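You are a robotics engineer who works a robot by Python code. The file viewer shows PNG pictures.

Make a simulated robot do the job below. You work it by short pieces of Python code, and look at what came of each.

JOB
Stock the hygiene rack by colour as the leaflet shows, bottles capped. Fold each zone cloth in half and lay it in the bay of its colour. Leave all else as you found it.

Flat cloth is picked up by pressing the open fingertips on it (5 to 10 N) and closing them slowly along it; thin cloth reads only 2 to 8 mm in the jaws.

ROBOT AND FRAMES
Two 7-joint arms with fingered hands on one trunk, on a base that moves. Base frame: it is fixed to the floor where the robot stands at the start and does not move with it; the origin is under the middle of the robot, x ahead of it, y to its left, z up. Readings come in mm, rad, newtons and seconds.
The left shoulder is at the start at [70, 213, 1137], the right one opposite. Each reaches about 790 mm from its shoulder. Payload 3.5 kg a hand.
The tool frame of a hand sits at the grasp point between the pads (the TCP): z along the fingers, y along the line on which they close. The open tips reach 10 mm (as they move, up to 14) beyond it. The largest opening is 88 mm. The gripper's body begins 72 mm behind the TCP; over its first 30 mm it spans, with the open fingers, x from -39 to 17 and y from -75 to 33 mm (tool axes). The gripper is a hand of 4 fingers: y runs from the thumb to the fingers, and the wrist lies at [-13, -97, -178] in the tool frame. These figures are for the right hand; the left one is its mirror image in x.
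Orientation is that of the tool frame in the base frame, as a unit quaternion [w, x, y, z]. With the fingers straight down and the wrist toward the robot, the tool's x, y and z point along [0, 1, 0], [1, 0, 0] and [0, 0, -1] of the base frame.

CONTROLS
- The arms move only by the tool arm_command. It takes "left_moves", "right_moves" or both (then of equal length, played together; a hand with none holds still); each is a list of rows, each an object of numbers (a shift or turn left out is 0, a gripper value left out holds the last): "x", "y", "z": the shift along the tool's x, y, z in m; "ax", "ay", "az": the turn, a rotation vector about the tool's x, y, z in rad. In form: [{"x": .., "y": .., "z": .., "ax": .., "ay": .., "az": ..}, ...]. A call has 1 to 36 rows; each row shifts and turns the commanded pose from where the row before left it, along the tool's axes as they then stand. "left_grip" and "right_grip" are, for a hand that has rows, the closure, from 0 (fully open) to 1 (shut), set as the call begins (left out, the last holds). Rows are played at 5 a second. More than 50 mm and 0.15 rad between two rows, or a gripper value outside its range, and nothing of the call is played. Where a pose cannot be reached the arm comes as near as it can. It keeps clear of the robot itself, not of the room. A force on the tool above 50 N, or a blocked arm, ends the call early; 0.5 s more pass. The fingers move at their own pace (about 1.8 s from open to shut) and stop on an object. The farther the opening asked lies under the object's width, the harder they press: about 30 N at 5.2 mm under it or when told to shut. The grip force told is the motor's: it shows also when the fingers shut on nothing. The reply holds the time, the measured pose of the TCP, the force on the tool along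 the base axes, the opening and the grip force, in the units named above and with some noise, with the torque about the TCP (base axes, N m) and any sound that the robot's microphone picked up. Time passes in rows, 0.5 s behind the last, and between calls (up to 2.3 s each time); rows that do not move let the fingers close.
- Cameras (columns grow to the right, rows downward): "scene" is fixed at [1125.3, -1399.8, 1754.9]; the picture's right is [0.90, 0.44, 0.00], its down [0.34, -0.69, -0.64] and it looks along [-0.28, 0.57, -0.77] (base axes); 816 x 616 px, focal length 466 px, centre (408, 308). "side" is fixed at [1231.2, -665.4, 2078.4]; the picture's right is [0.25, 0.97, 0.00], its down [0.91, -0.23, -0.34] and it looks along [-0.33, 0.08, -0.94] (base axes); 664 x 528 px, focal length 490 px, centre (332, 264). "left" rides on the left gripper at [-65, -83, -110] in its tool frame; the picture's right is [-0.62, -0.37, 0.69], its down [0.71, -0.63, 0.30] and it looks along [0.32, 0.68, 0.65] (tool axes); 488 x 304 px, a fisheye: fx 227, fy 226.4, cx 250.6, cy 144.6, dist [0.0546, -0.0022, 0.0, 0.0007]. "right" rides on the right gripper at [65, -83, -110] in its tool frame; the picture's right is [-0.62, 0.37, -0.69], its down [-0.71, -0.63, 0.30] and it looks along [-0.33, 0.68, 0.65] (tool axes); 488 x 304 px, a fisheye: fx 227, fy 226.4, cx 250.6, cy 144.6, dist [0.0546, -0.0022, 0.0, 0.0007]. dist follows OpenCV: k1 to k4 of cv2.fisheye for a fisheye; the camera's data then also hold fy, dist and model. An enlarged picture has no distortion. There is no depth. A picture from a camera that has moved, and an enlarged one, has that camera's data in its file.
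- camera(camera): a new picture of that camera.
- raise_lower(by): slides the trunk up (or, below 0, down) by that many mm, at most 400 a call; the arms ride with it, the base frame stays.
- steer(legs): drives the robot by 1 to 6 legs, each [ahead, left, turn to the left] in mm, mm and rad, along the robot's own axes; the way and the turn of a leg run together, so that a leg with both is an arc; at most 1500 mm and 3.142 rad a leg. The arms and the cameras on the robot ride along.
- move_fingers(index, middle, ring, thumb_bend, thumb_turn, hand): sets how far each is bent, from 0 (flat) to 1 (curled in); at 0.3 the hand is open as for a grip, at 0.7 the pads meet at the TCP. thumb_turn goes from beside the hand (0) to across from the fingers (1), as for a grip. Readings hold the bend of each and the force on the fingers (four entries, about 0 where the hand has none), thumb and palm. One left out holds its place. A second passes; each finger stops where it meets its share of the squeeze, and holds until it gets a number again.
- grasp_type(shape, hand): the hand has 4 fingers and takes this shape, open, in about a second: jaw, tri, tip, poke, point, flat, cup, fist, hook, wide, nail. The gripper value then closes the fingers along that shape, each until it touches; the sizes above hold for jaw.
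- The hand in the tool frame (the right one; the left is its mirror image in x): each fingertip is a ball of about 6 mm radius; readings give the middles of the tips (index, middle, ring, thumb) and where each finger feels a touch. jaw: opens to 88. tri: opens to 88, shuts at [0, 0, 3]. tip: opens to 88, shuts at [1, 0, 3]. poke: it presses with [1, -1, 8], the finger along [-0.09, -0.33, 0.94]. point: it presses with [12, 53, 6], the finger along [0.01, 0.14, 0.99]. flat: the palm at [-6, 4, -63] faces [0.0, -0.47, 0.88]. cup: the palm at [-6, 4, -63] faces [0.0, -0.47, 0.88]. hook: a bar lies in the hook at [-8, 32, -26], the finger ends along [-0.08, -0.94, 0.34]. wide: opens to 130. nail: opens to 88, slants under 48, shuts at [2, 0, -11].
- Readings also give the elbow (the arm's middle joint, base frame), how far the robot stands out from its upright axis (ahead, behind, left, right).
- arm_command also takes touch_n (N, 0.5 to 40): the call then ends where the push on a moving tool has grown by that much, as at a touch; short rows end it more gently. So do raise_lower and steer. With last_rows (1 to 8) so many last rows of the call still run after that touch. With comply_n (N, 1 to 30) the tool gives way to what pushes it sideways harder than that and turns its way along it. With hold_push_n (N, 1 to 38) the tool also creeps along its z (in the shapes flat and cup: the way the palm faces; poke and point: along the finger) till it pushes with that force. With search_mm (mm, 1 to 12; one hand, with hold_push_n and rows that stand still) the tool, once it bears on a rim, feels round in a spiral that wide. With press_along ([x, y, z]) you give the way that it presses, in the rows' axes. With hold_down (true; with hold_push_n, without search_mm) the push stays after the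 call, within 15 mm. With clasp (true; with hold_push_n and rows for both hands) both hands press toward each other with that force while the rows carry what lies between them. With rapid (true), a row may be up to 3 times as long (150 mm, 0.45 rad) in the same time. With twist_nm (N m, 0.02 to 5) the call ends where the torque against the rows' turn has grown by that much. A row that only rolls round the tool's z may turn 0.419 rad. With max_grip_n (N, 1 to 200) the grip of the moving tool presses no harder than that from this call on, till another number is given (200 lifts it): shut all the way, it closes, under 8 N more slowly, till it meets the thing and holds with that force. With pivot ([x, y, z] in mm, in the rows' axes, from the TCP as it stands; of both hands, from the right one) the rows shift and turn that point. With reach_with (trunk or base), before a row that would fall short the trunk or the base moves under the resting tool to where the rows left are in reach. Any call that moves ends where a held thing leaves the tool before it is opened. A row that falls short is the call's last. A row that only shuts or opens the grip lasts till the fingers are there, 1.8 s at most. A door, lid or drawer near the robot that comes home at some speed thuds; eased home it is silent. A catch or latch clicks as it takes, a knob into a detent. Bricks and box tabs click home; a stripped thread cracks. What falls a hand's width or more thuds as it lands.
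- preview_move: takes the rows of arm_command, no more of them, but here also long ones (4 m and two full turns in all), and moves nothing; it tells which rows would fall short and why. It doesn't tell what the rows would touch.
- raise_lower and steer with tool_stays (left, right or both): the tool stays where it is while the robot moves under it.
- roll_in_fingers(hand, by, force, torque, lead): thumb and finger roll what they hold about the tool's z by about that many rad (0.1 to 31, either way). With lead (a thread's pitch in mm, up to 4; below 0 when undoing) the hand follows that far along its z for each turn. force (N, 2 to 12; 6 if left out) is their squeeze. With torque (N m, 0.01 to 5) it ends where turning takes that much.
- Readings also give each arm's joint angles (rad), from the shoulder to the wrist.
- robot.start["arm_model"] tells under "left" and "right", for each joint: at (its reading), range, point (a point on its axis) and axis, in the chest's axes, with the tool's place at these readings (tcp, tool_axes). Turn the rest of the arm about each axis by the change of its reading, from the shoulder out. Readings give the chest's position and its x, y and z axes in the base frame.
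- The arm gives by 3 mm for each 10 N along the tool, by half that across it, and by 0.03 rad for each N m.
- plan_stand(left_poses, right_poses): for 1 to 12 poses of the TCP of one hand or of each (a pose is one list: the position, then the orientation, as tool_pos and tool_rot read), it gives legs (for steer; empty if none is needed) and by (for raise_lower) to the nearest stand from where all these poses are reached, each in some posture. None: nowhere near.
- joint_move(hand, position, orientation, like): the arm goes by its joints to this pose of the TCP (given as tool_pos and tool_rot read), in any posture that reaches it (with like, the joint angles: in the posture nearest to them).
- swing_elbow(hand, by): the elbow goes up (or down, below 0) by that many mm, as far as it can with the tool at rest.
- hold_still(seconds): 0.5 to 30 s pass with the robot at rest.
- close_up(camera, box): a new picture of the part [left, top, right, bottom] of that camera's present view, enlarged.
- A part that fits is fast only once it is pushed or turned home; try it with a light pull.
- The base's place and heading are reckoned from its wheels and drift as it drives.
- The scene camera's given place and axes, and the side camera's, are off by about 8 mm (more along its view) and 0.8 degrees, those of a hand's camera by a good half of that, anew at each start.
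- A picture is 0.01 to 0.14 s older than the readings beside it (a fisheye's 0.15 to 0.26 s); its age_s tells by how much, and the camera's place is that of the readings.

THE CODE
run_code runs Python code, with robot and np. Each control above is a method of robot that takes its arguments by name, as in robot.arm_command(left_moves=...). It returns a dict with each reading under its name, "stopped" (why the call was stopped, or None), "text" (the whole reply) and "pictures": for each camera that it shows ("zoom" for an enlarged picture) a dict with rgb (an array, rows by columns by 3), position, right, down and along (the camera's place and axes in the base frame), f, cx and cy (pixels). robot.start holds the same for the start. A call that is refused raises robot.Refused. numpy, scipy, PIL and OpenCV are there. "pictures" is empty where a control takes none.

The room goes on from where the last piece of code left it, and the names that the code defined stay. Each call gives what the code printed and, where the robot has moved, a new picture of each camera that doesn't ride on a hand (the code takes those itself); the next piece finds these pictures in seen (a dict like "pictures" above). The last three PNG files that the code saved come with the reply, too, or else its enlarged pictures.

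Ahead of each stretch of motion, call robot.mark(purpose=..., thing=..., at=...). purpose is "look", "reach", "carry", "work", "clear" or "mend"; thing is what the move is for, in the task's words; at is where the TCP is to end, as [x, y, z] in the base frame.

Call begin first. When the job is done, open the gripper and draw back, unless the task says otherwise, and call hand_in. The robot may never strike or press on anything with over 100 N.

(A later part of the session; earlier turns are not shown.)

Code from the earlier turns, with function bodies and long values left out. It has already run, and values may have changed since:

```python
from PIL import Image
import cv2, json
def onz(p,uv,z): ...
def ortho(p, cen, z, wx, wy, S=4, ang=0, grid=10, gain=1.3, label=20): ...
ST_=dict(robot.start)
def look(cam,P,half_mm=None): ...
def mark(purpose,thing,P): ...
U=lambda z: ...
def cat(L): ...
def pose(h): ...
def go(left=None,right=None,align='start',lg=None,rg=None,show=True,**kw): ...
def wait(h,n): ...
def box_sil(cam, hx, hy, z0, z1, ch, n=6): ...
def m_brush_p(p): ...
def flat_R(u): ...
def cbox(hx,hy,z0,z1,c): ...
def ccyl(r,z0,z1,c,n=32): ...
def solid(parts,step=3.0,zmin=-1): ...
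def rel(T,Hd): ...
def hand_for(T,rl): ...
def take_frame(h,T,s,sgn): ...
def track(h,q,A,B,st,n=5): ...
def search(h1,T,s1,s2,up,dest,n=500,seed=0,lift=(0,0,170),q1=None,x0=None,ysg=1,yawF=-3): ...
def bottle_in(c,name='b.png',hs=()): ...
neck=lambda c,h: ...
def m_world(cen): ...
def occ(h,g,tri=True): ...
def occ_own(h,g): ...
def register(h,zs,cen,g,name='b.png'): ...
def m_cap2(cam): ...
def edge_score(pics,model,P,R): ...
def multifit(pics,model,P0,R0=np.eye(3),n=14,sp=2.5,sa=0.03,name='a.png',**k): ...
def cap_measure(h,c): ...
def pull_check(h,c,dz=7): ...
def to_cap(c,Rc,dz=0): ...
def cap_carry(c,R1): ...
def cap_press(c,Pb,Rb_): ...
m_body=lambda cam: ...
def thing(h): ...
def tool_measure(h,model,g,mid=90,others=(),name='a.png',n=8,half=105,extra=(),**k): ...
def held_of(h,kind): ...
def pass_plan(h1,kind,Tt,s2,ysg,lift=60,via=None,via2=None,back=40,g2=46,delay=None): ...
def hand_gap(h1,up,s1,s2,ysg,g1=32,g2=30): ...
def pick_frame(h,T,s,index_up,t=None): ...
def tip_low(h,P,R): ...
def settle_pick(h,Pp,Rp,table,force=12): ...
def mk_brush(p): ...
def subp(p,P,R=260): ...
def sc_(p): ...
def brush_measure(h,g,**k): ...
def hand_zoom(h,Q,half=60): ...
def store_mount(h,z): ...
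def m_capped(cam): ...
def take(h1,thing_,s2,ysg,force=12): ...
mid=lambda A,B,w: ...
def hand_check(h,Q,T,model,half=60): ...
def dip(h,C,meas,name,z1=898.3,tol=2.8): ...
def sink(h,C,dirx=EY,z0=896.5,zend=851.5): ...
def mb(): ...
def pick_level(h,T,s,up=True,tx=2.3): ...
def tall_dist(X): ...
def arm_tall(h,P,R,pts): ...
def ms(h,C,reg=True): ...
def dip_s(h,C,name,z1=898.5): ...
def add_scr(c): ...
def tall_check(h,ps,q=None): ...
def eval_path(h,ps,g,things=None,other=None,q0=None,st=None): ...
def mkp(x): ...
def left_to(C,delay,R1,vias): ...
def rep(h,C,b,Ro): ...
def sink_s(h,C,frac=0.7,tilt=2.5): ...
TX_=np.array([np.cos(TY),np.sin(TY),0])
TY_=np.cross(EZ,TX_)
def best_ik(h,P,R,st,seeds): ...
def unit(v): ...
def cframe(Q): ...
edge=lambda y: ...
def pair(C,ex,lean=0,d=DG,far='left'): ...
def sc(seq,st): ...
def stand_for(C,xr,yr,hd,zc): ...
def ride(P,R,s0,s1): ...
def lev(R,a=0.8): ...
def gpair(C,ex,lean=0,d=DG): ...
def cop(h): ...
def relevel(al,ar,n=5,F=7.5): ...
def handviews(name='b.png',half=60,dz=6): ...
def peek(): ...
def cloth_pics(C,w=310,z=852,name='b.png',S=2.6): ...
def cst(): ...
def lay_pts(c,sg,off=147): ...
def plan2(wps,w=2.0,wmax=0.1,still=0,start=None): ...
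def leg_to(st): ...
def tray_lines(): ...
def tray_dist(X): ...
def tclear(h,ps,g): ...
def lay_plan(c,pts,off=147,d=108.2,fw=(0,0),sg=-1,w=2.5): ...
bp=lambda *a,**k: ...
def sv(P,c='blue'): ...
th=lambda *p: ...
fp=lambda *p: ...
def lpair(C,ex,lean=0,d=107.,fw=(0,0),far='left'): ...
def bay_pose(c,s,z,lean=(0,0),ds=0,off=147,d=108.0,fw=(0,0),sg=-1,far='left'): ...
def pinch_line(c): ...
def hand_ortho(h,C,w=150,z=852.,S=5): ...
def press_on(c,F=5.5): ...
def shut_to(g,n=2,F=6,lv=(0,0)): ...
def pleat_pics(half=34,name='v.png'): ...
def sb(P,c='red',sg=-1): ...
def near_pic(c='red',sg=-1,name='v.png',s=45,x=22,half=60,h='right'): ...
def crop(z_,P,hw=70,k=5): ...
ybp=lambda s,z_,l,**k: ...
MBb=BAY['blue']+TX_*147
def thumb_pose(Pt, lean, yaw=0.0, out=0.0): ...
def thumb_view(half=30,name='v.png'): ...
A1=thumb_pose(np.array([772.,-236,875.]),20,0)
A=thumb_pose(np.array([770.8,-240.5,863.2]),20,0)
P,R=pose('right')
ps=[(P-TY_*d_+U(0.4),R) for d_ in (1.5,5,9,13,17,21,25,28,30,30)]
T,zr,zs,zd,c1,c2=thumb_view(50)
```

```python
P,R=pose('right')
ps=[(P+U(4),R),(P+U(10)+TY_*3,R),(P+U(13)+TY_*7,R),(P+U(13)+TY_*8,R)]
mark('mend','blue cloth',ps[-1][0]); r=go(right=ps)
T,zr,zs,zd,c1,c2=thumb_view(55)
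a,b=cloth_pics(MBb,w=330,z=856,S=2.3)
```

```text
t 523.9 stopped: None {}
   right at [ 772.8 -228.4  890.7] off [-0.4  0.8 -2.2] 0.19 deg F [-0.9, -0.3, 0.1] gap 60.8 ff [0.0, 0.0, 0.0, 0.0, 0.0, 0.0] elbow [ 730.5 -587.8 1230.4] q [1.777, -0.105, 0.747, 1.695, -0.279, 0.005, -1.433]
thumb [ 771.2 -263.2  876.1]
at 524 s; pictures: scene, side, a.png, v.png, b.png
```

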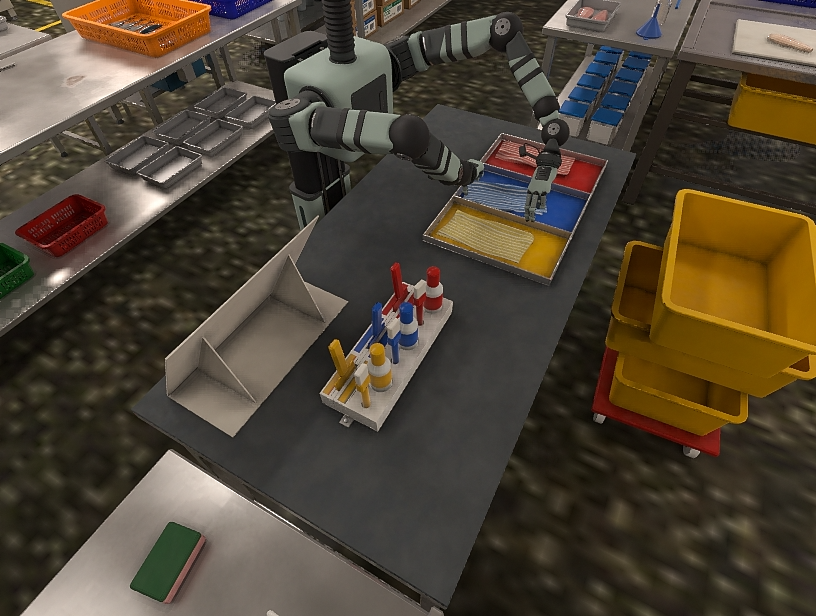

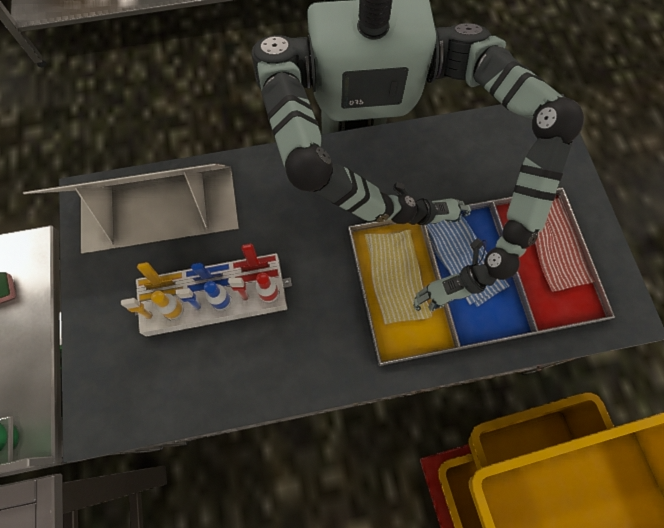

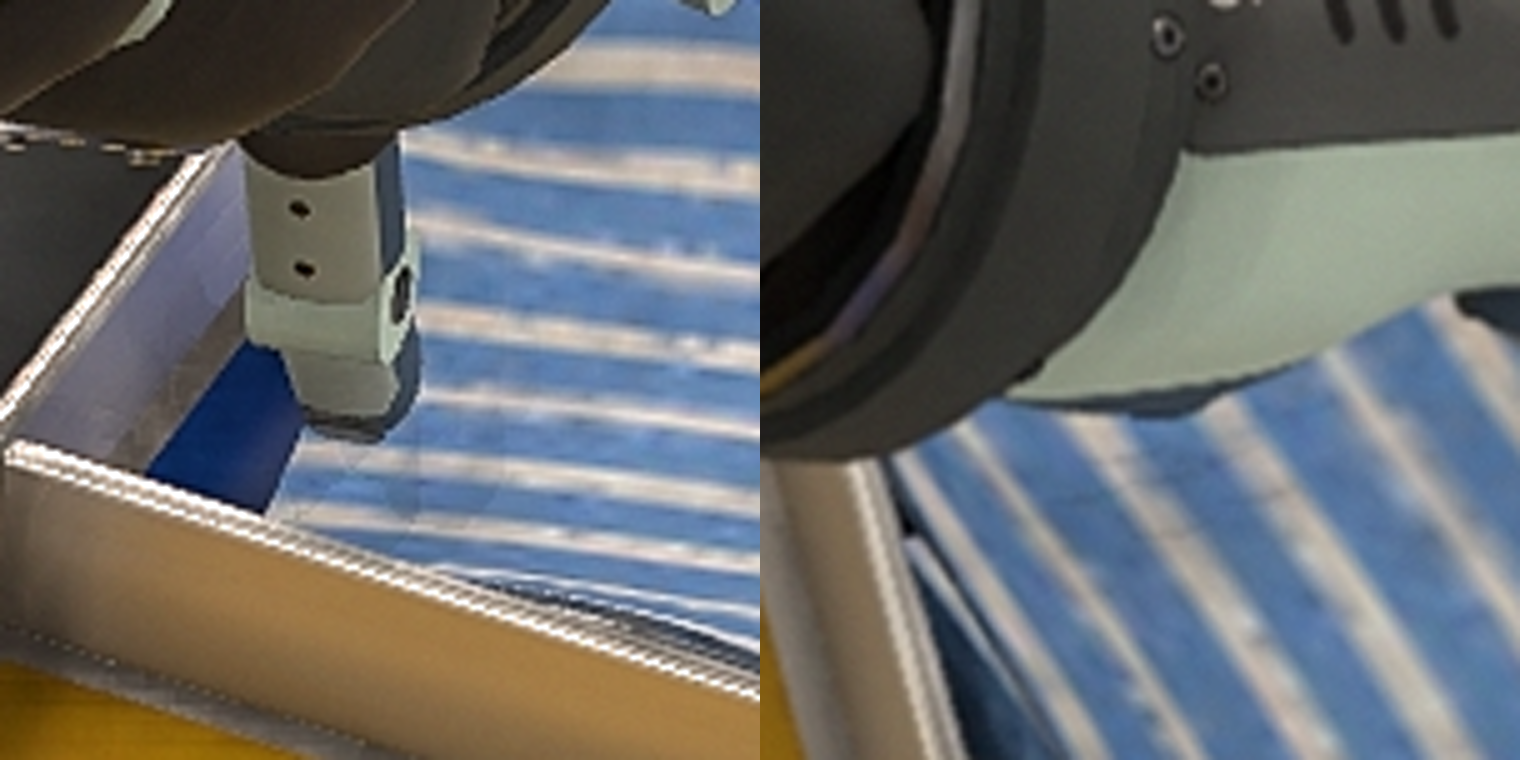

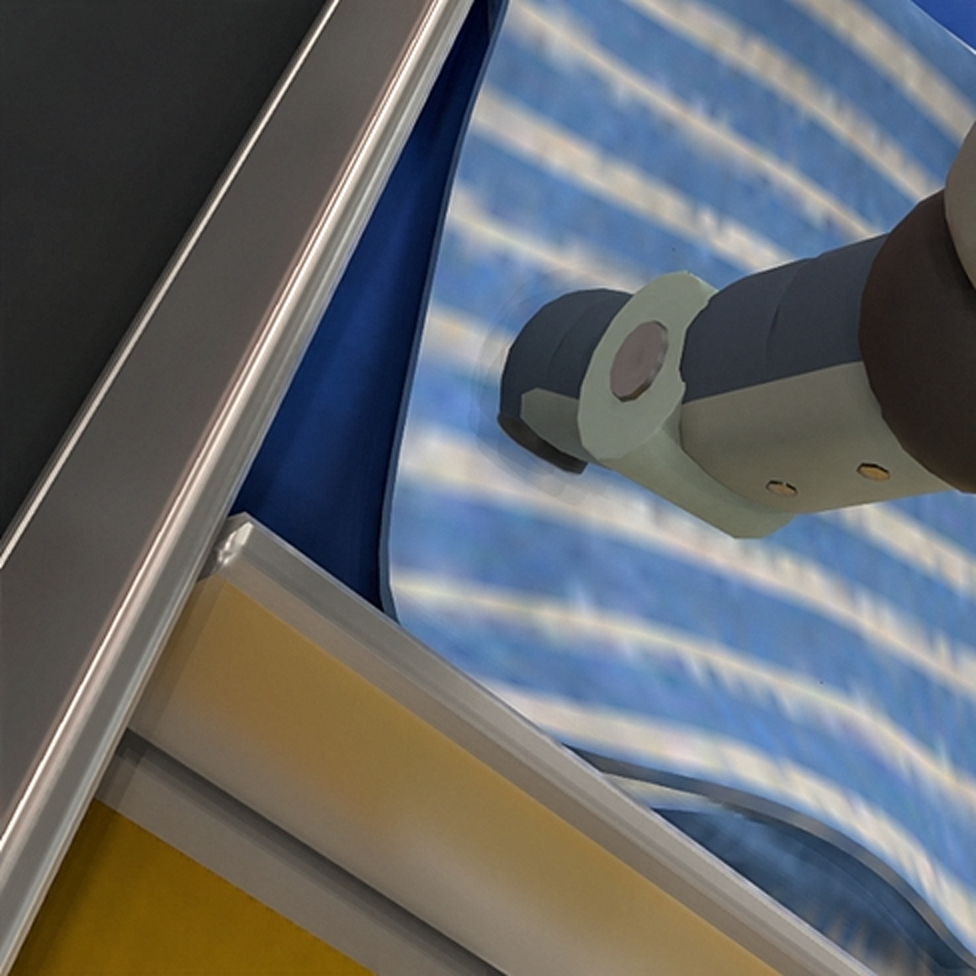

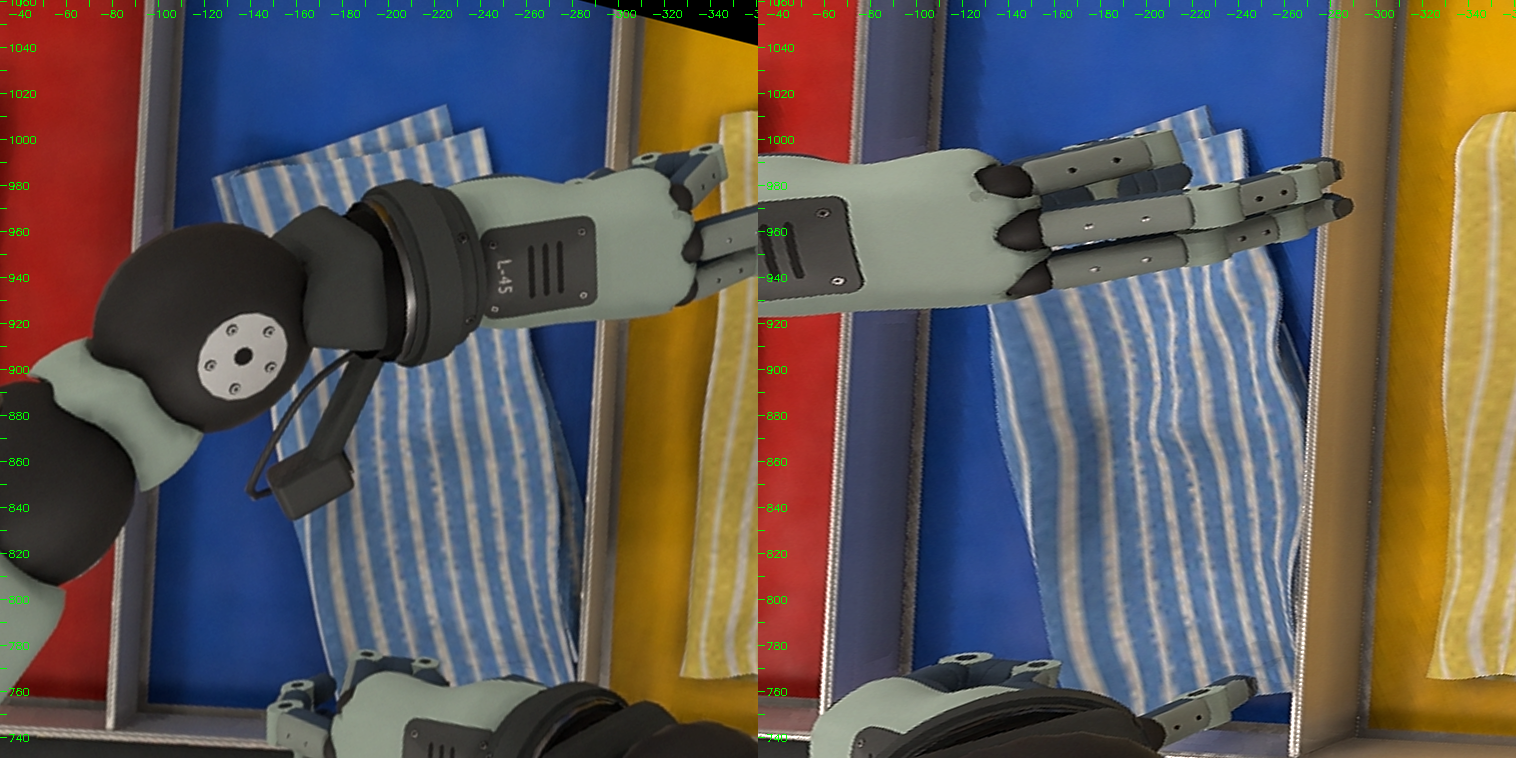

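```python
TH=np.array(ST_['right_fingertips'][3])
A=thumb_pose(np.array([773.5,-262.5,864.0]),20,0)
ps=plan2([({'right':A},6)],w=1.3)['right']
mark('mend','blue cloth',A[0]+TY_*14); r=go(right=ps)
P,R=pose('right')
r=go(right=[(P,R)]*3+[(P+TY_*d_+TX_*d_*0.15,R) for d_ in (1.5,5,9,12.5,14,14)],hold_push_n=4); cst()
T,zr,zs,zd,c1,c2=thumb_view(55)
a,b=cloth_pics(MBb,w=330,z=856,S=2.3)
```

```text
t 524.9 stopped: None {}
   right at [ 775.2 -227.9  878.5] off [ 0.2 -0.4 -0.4] 0.27 deg F [-0.1, 1.0, 3.2] gap 61.0 ff [0.0, 0.0, 0.1, 0.0, 0.0, 0.0] elbow [ 729.2 -584.5 1214. ] q [1.744, -0.115, 0.731, 1.663, -0.291, 0.005, -1.454]
t 527.0 stopped: None {}
   right at [ 777.8 -214.8  878.8] off [-0.3 -0.8  0.3] 0.16 deg F [0.2, 0.5, 1.7] gap 61.4 ff [0.0, 0.0, 0.0, 0.0, 0.0, 0.0] elbow [ 730.1 -577.1 1215.2] q [1.735, -0.152, 0.745, 1.621, -0.276, -0.002, -1.429]
left meanF [0.18, 0.13, 0.04] T [0.02, -0.03, 0.02] cop -20.0 tips [[-6.9, 37.2, 4.8], [7.1, 36.8, 3.1], [-0.1, -38.4, 2.6]] grip 0.1
right meanF [-0.29, 0.22, 2.17] T [-0.02, 0.02, 0.03] cop -9.2 tips [[8.3, 37.1, 3.0], [-6.6, 36.7, 3.1], [-0.4, -37.8, 1.7]] grip 0.0
thumb [ 776.4 -249.7  864.2]
at 527 s; pictures: scene, side, a.png, v.png, b.png
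```

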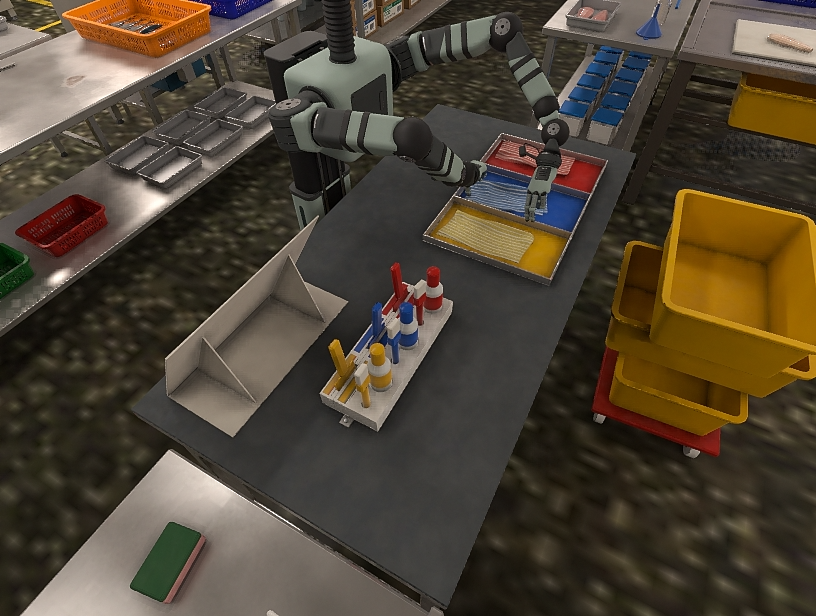

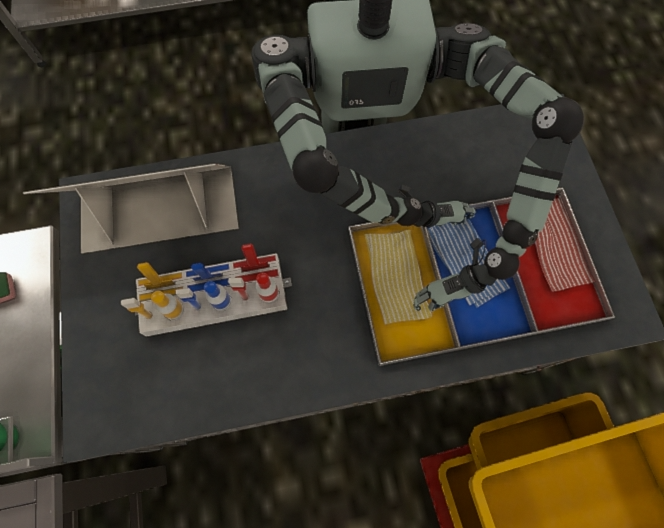

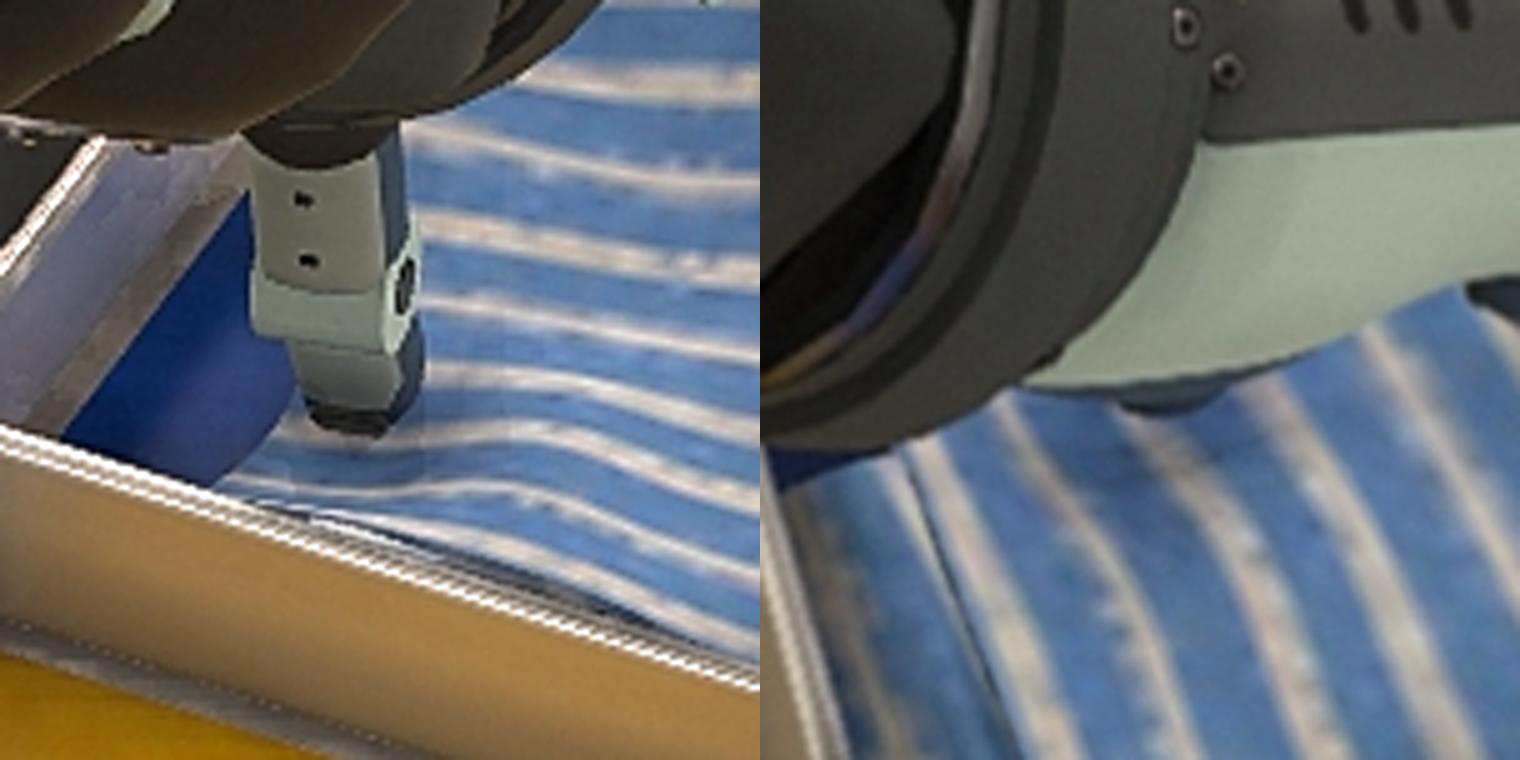

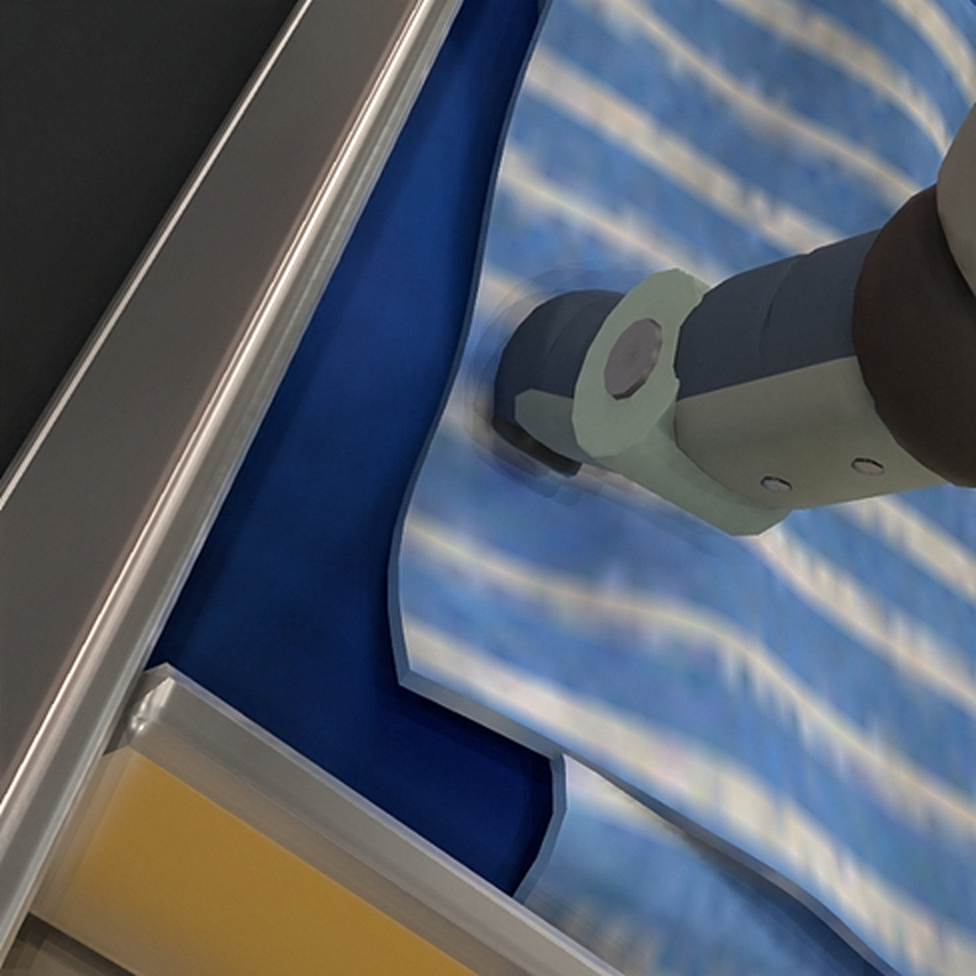

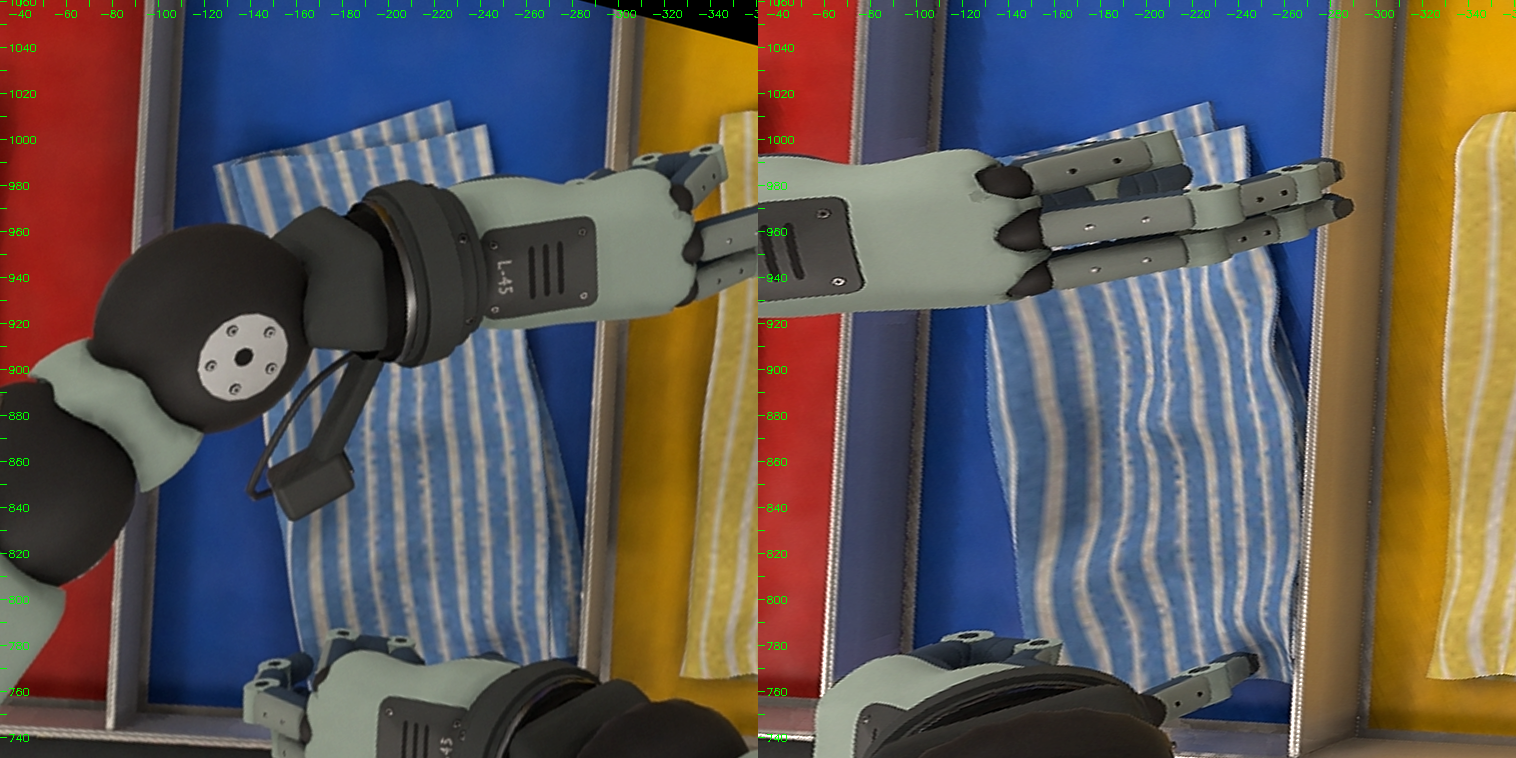

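```python
print('top corner',onz(zr,(403/2,680/2),862),onz(zr,(403/2,680/2),866),'under ridge',onz(zr,(560/2,770/2),860),'top edge',onz(zr,(392/2,570/2),860))
TH=np.array(ST_['right_fingertips'][3]); P,R=pose('right')
A1=thumb_pose(np.array([773.,-263,876.]),13,0); A=thumb_pose(np.array([772.6,-264,863.6]),13,0)
ps=plan2([({'right':(P+U(10),R)},7),({'right':A1},10),({'right':A},6)],w=1.3)['right']; print(len(ps),tclear('right',ps,62),tclear('right',[(A[0]-TY_*11,A[1])],62))
mark('mend','blue cloth',A[0]-TY_*11); r=go(right=ps)
r=go(right=wait('right',3),hold_push_n=2); cst()
T,zr,zs,zd,c1,c2=thumb_view(50)
```

```text
top corner [ 768.9 -275.4  862. ] [ 766.1 -277.6  866. ] under ridge [ 786.2 -273.8  860. ] top edge [ 766.6 -268.4  860. ]
7 (11.2, 857.2) (1.2, 857.2)
t 528.8 stopped: None {}
   right at [ 774.  -227.3  873.6] off [-0.2  0.8 -0.4] 0.45 deg F [-0.8, -0.4, 3.1] gap 60.8 ff [0.0, 0.0, 0.0, 0.1, 0.1, 0.1] elbow [ 723.5 -559.6 1235. ] q [1.81, -0.19, 0.744, 1.651, -0.173, 0.003, -1.349]
t 529.9 stopped: None {}
   right at [ 774.3 -227.1  873.7] off [0.3 0.2 0. ] 0.20 deg F [0.6, -0.4, 0.8] gap 61.9 ff [0.0, 0.0, 0.1, 0.1, 0.0, 0.0] elbow [ 724.1 -563.9 1236.2] q [1.813, -0.19, 0.744, 1.653, -0.173, 0.003, -1.347]
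left meanF [-0.26, -0.14, -0.18] T [-0.02, 0.03, 0.03] cop 20.0 tips [[-6.9, 37.2, 4.8], [7.1, 36.8, 3.1], [-0.1, -38.4, 2.6]] grip 0.1
right meanF [-0.01, 0.23, 3.08] T [-0.07, 0.0, -0.02] cop -22.7 tips [[8.3, 37.1, 3.0], [-6.6, 36.7, 3.1], [-0.1, -36.9, 3.9]] grip 0.1
thumb [ 772.4 -262.2  861.6]
at 530 s; pictures: scene, side, a.png, v.png
```

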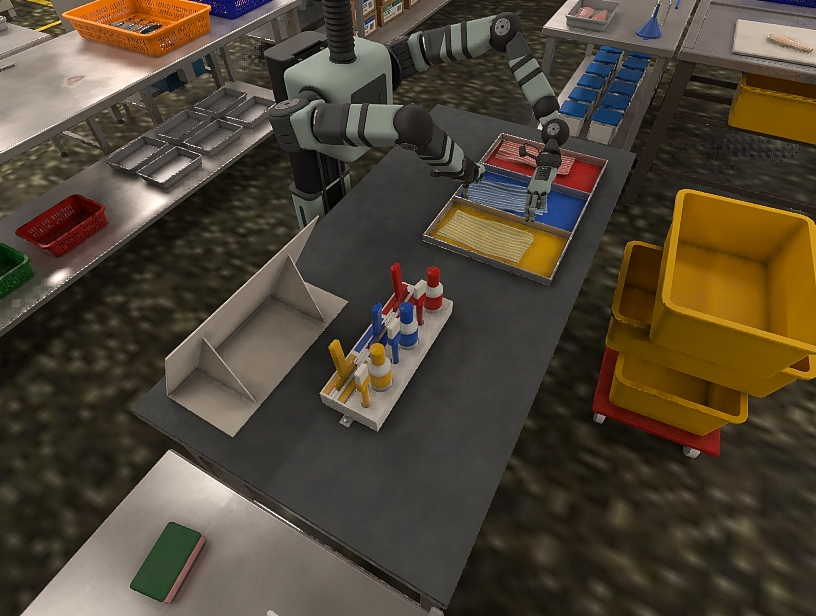

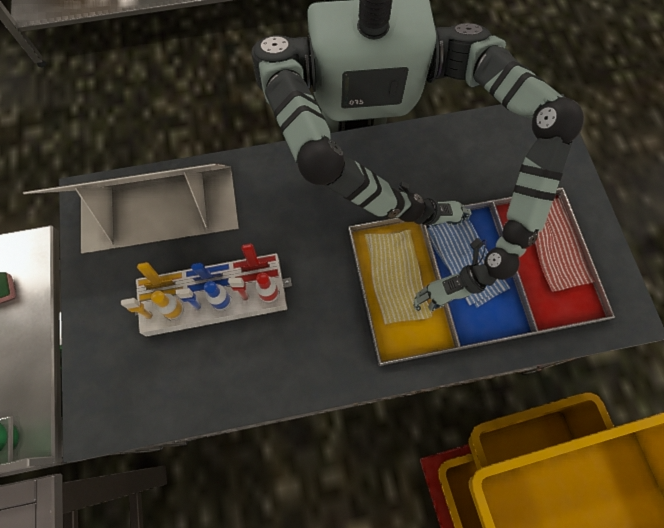

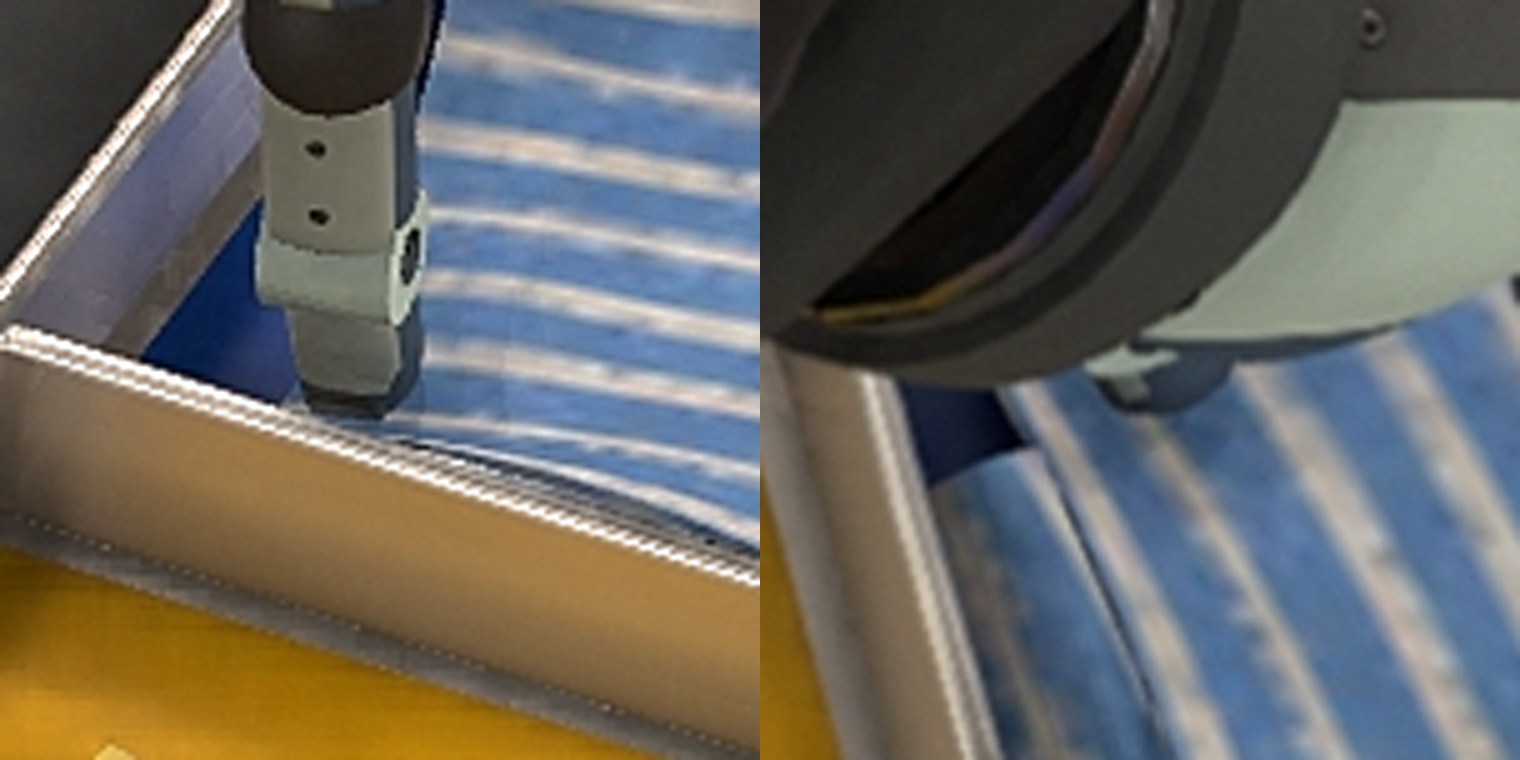

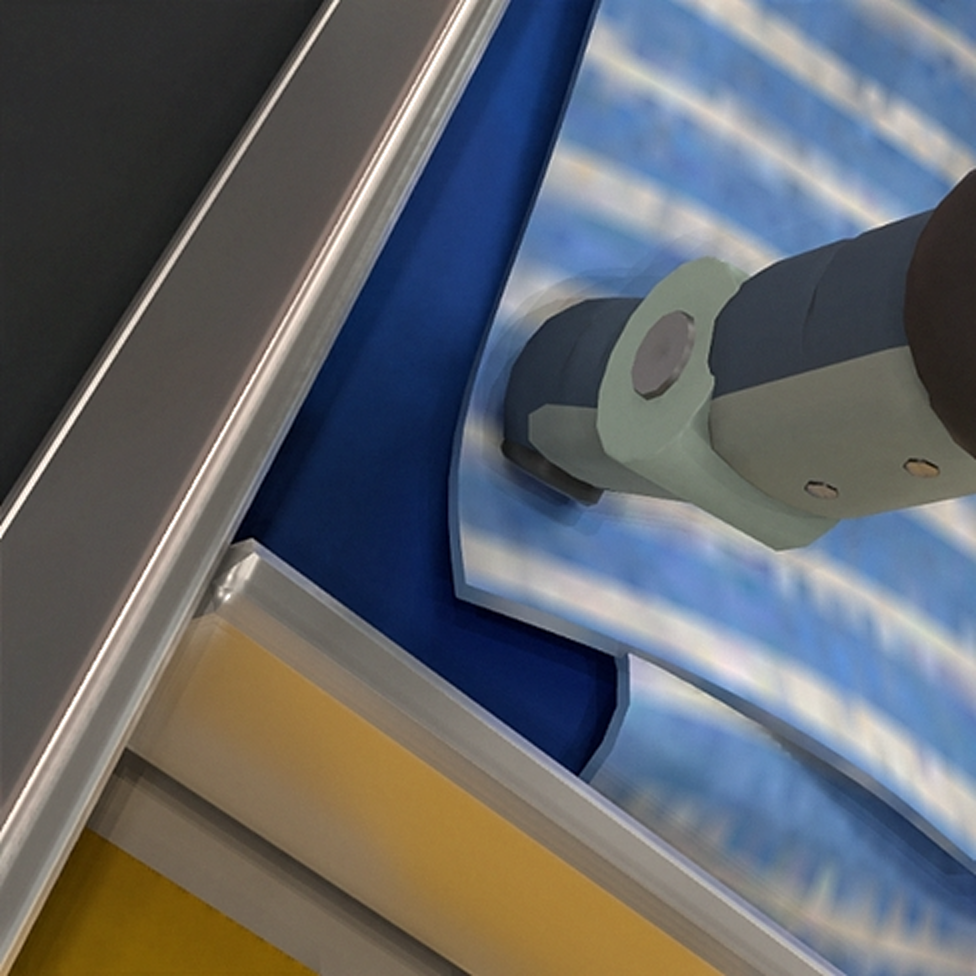

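```python
P,R=pose('right')
mark('mend','blue cloth',P+TY_*9)
r=go(right=[(P+TY_*d_,R) for d_ in (0,2,5.5,8.5,10,10)],hold_push_n=3.5)
T,zr,zs,zd,c1,c2=thumb_view(50)
```

```text
t 531.6 stopped: None {}
   right at [ 774.6 -217.5  873. ] off [-0.2 -0.4 -0.7] 0.19 deg F [-0.1, -0.7, 4.0] gap 62.9 ff [0.1, 0.0, 0.0, 0.0, 0.1, 0.1] elbow [ 727.6 -555.1 1233.9] q [1.808, -0.218, 0.756, 1.625, -0.157, -0.002, -1.328]
thumb [ 773.  -254.4  861.5]
at 532 s; pictures: scene, side, a.png, v.png
```

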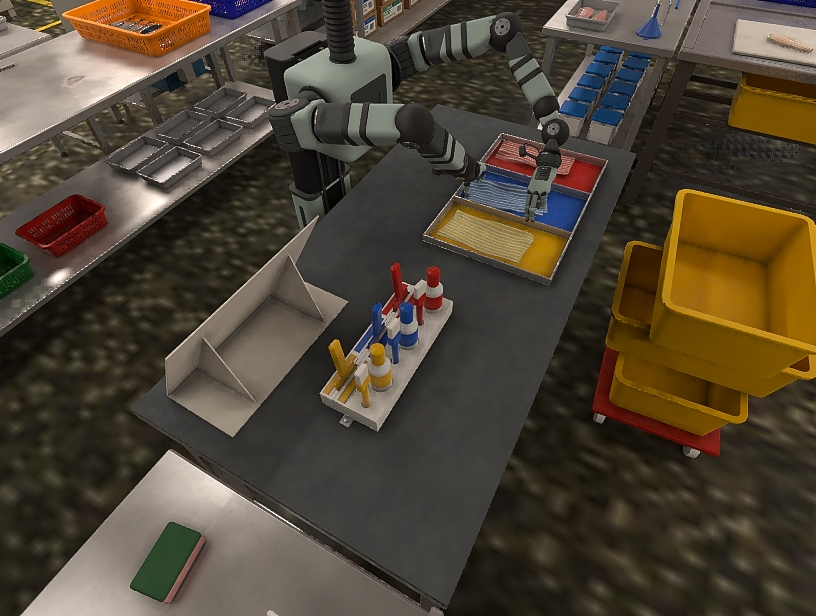

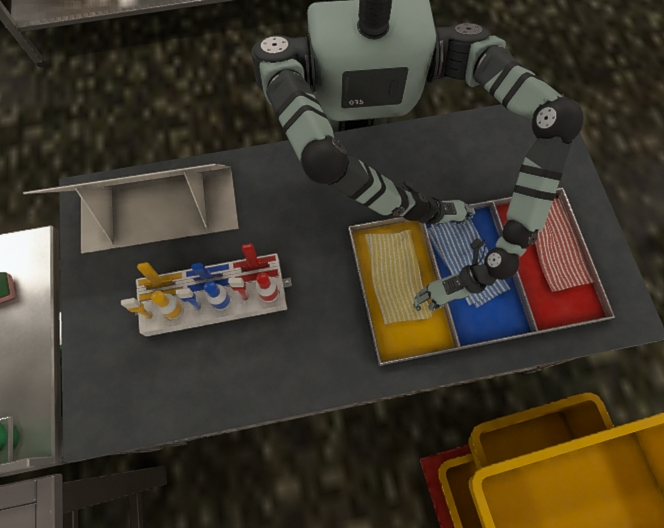

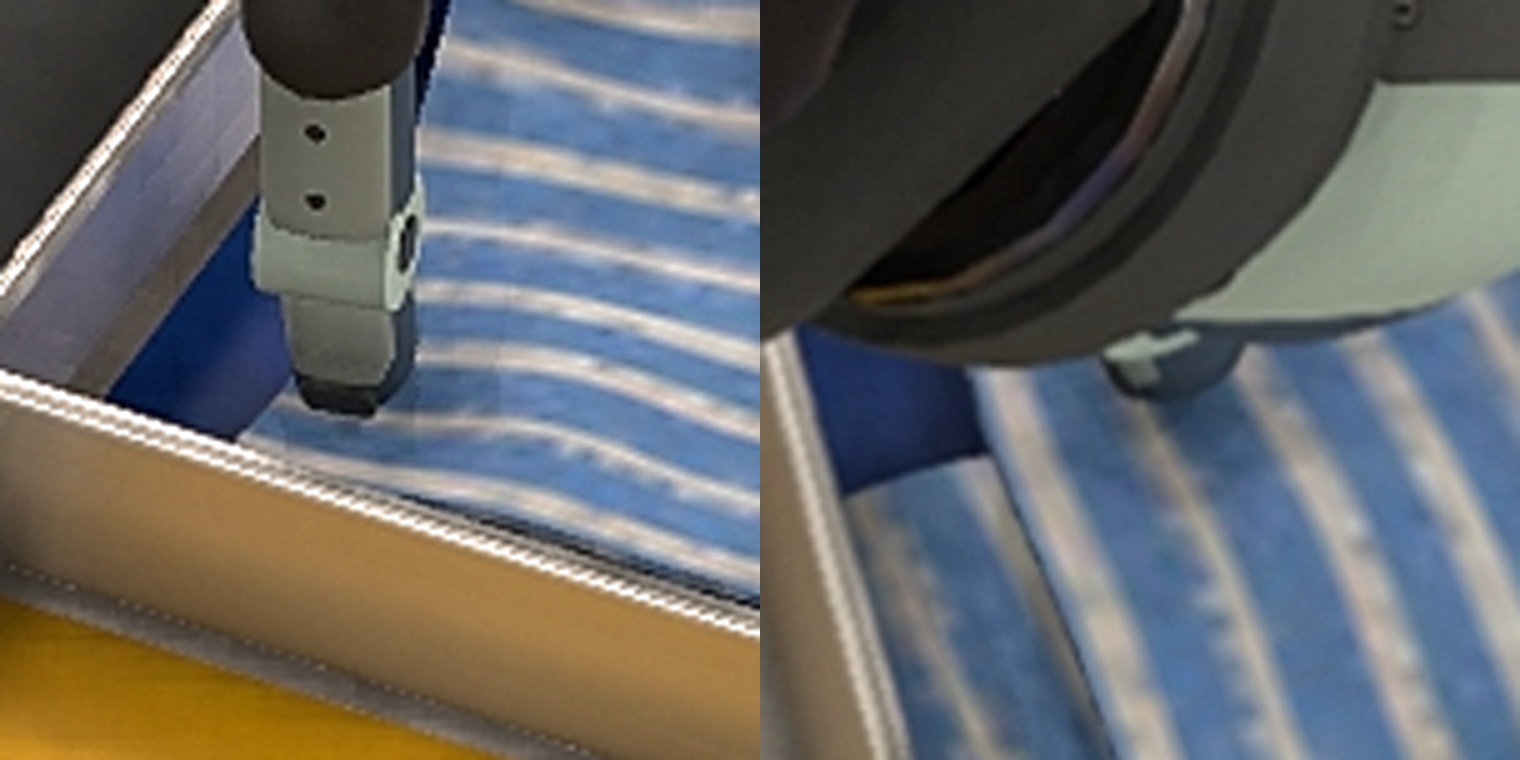

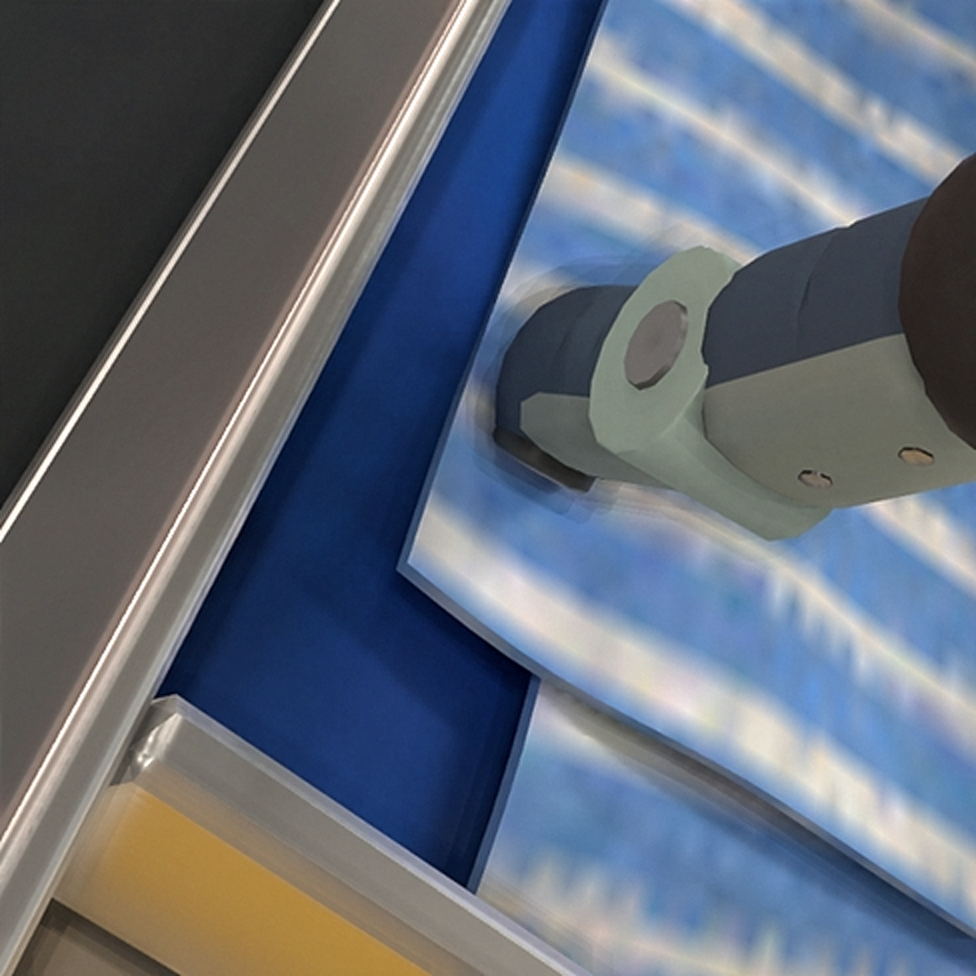

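```python
P,R=pose('right'); Pq=P-TY_*7.5-TX_*0.8
ps=[(P+U(4),R),(P+U(7)-TY_*3,R),(Pq+U(6),R),(Pq+U(2),R),(Pq+U(0.7),R)]
mark('mend','blue cloth',Pq-TY_*13.5); r=go(right=ps)
r=go(right=wait('right',2),hold_push_n=2,show=False)
P,R=pose('right'); T=P+R@np.array(ST_['right_fingertips'][3]); dd=float(np.clip(T[1]+275.3,0,15)); print(T,dd,ST_['right_ft_force'])
r=go(right=[(P-TY_*dd*f_+U(0.3),R) for f_ in (0.1,0.3,0.5,0.7,0.88,1,1)],hold_push_n=1.5); cst()
T,zr,zs,zd,c1,c2=thumb_view(50)
a,b=cloth_pics(MBb,w=330,z=856,S=2.3)
```

```text
t 532.8 stopped: None {}
   right at [ 773.6 -224.9  873.9] off [0.5 0.3 0.5] 0.15 deg F [-0.4, -0.4, 2.0] gap 63.7 ff [0.0, 0.0, 0.0, 0.1, 0.0, 0.0] elbow [ 725.2 -561.2 1234.9] q [1.815, -0.199, 0.745, 1.649, -0.171, 0.003, -1.339]
[ 771.7 -261.1  861.5] 14.201355960685703 [0.3, 0.6, 1.8]
t 535.3 stopped: None {}
   right at [ 773.2 -238.8  873. ] off [-0.4 -0.4  0.7] 0.07 deg F [0.2, 0.5, 0.6] gap 61.2 ff [0.1, 0.0, 0.0, 0.0, 0.0, 0.0] elbow [ 724.5 -569.7 1241.2] q [1.826, -0.166, 0.726, 1.686, -0.188, 0.005, -1.361]
left meanF [0.5, 0.3, -0.27] T [0.0, -0.01, 0.01] cop -0.0 tips [[-6.9, 37.2, 4.8], [7.1, 36.8, 3.1], [-0.1, -38.4, 2.6]] grip 0.1
right meanF [0.15, 0.06, 1.21] T [-0.06, 0.03, 0.03] cop -49.6 tips [[8.3, 37.1, 3.0], [-6.6, 36.7, 3.1], [0.5, -38.4, 2.1]] grip 0.1
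thumb [ 770.6 -275.7  862.5]
at 535 s; pictures: scene, side, a.png, v.png, b.png
```

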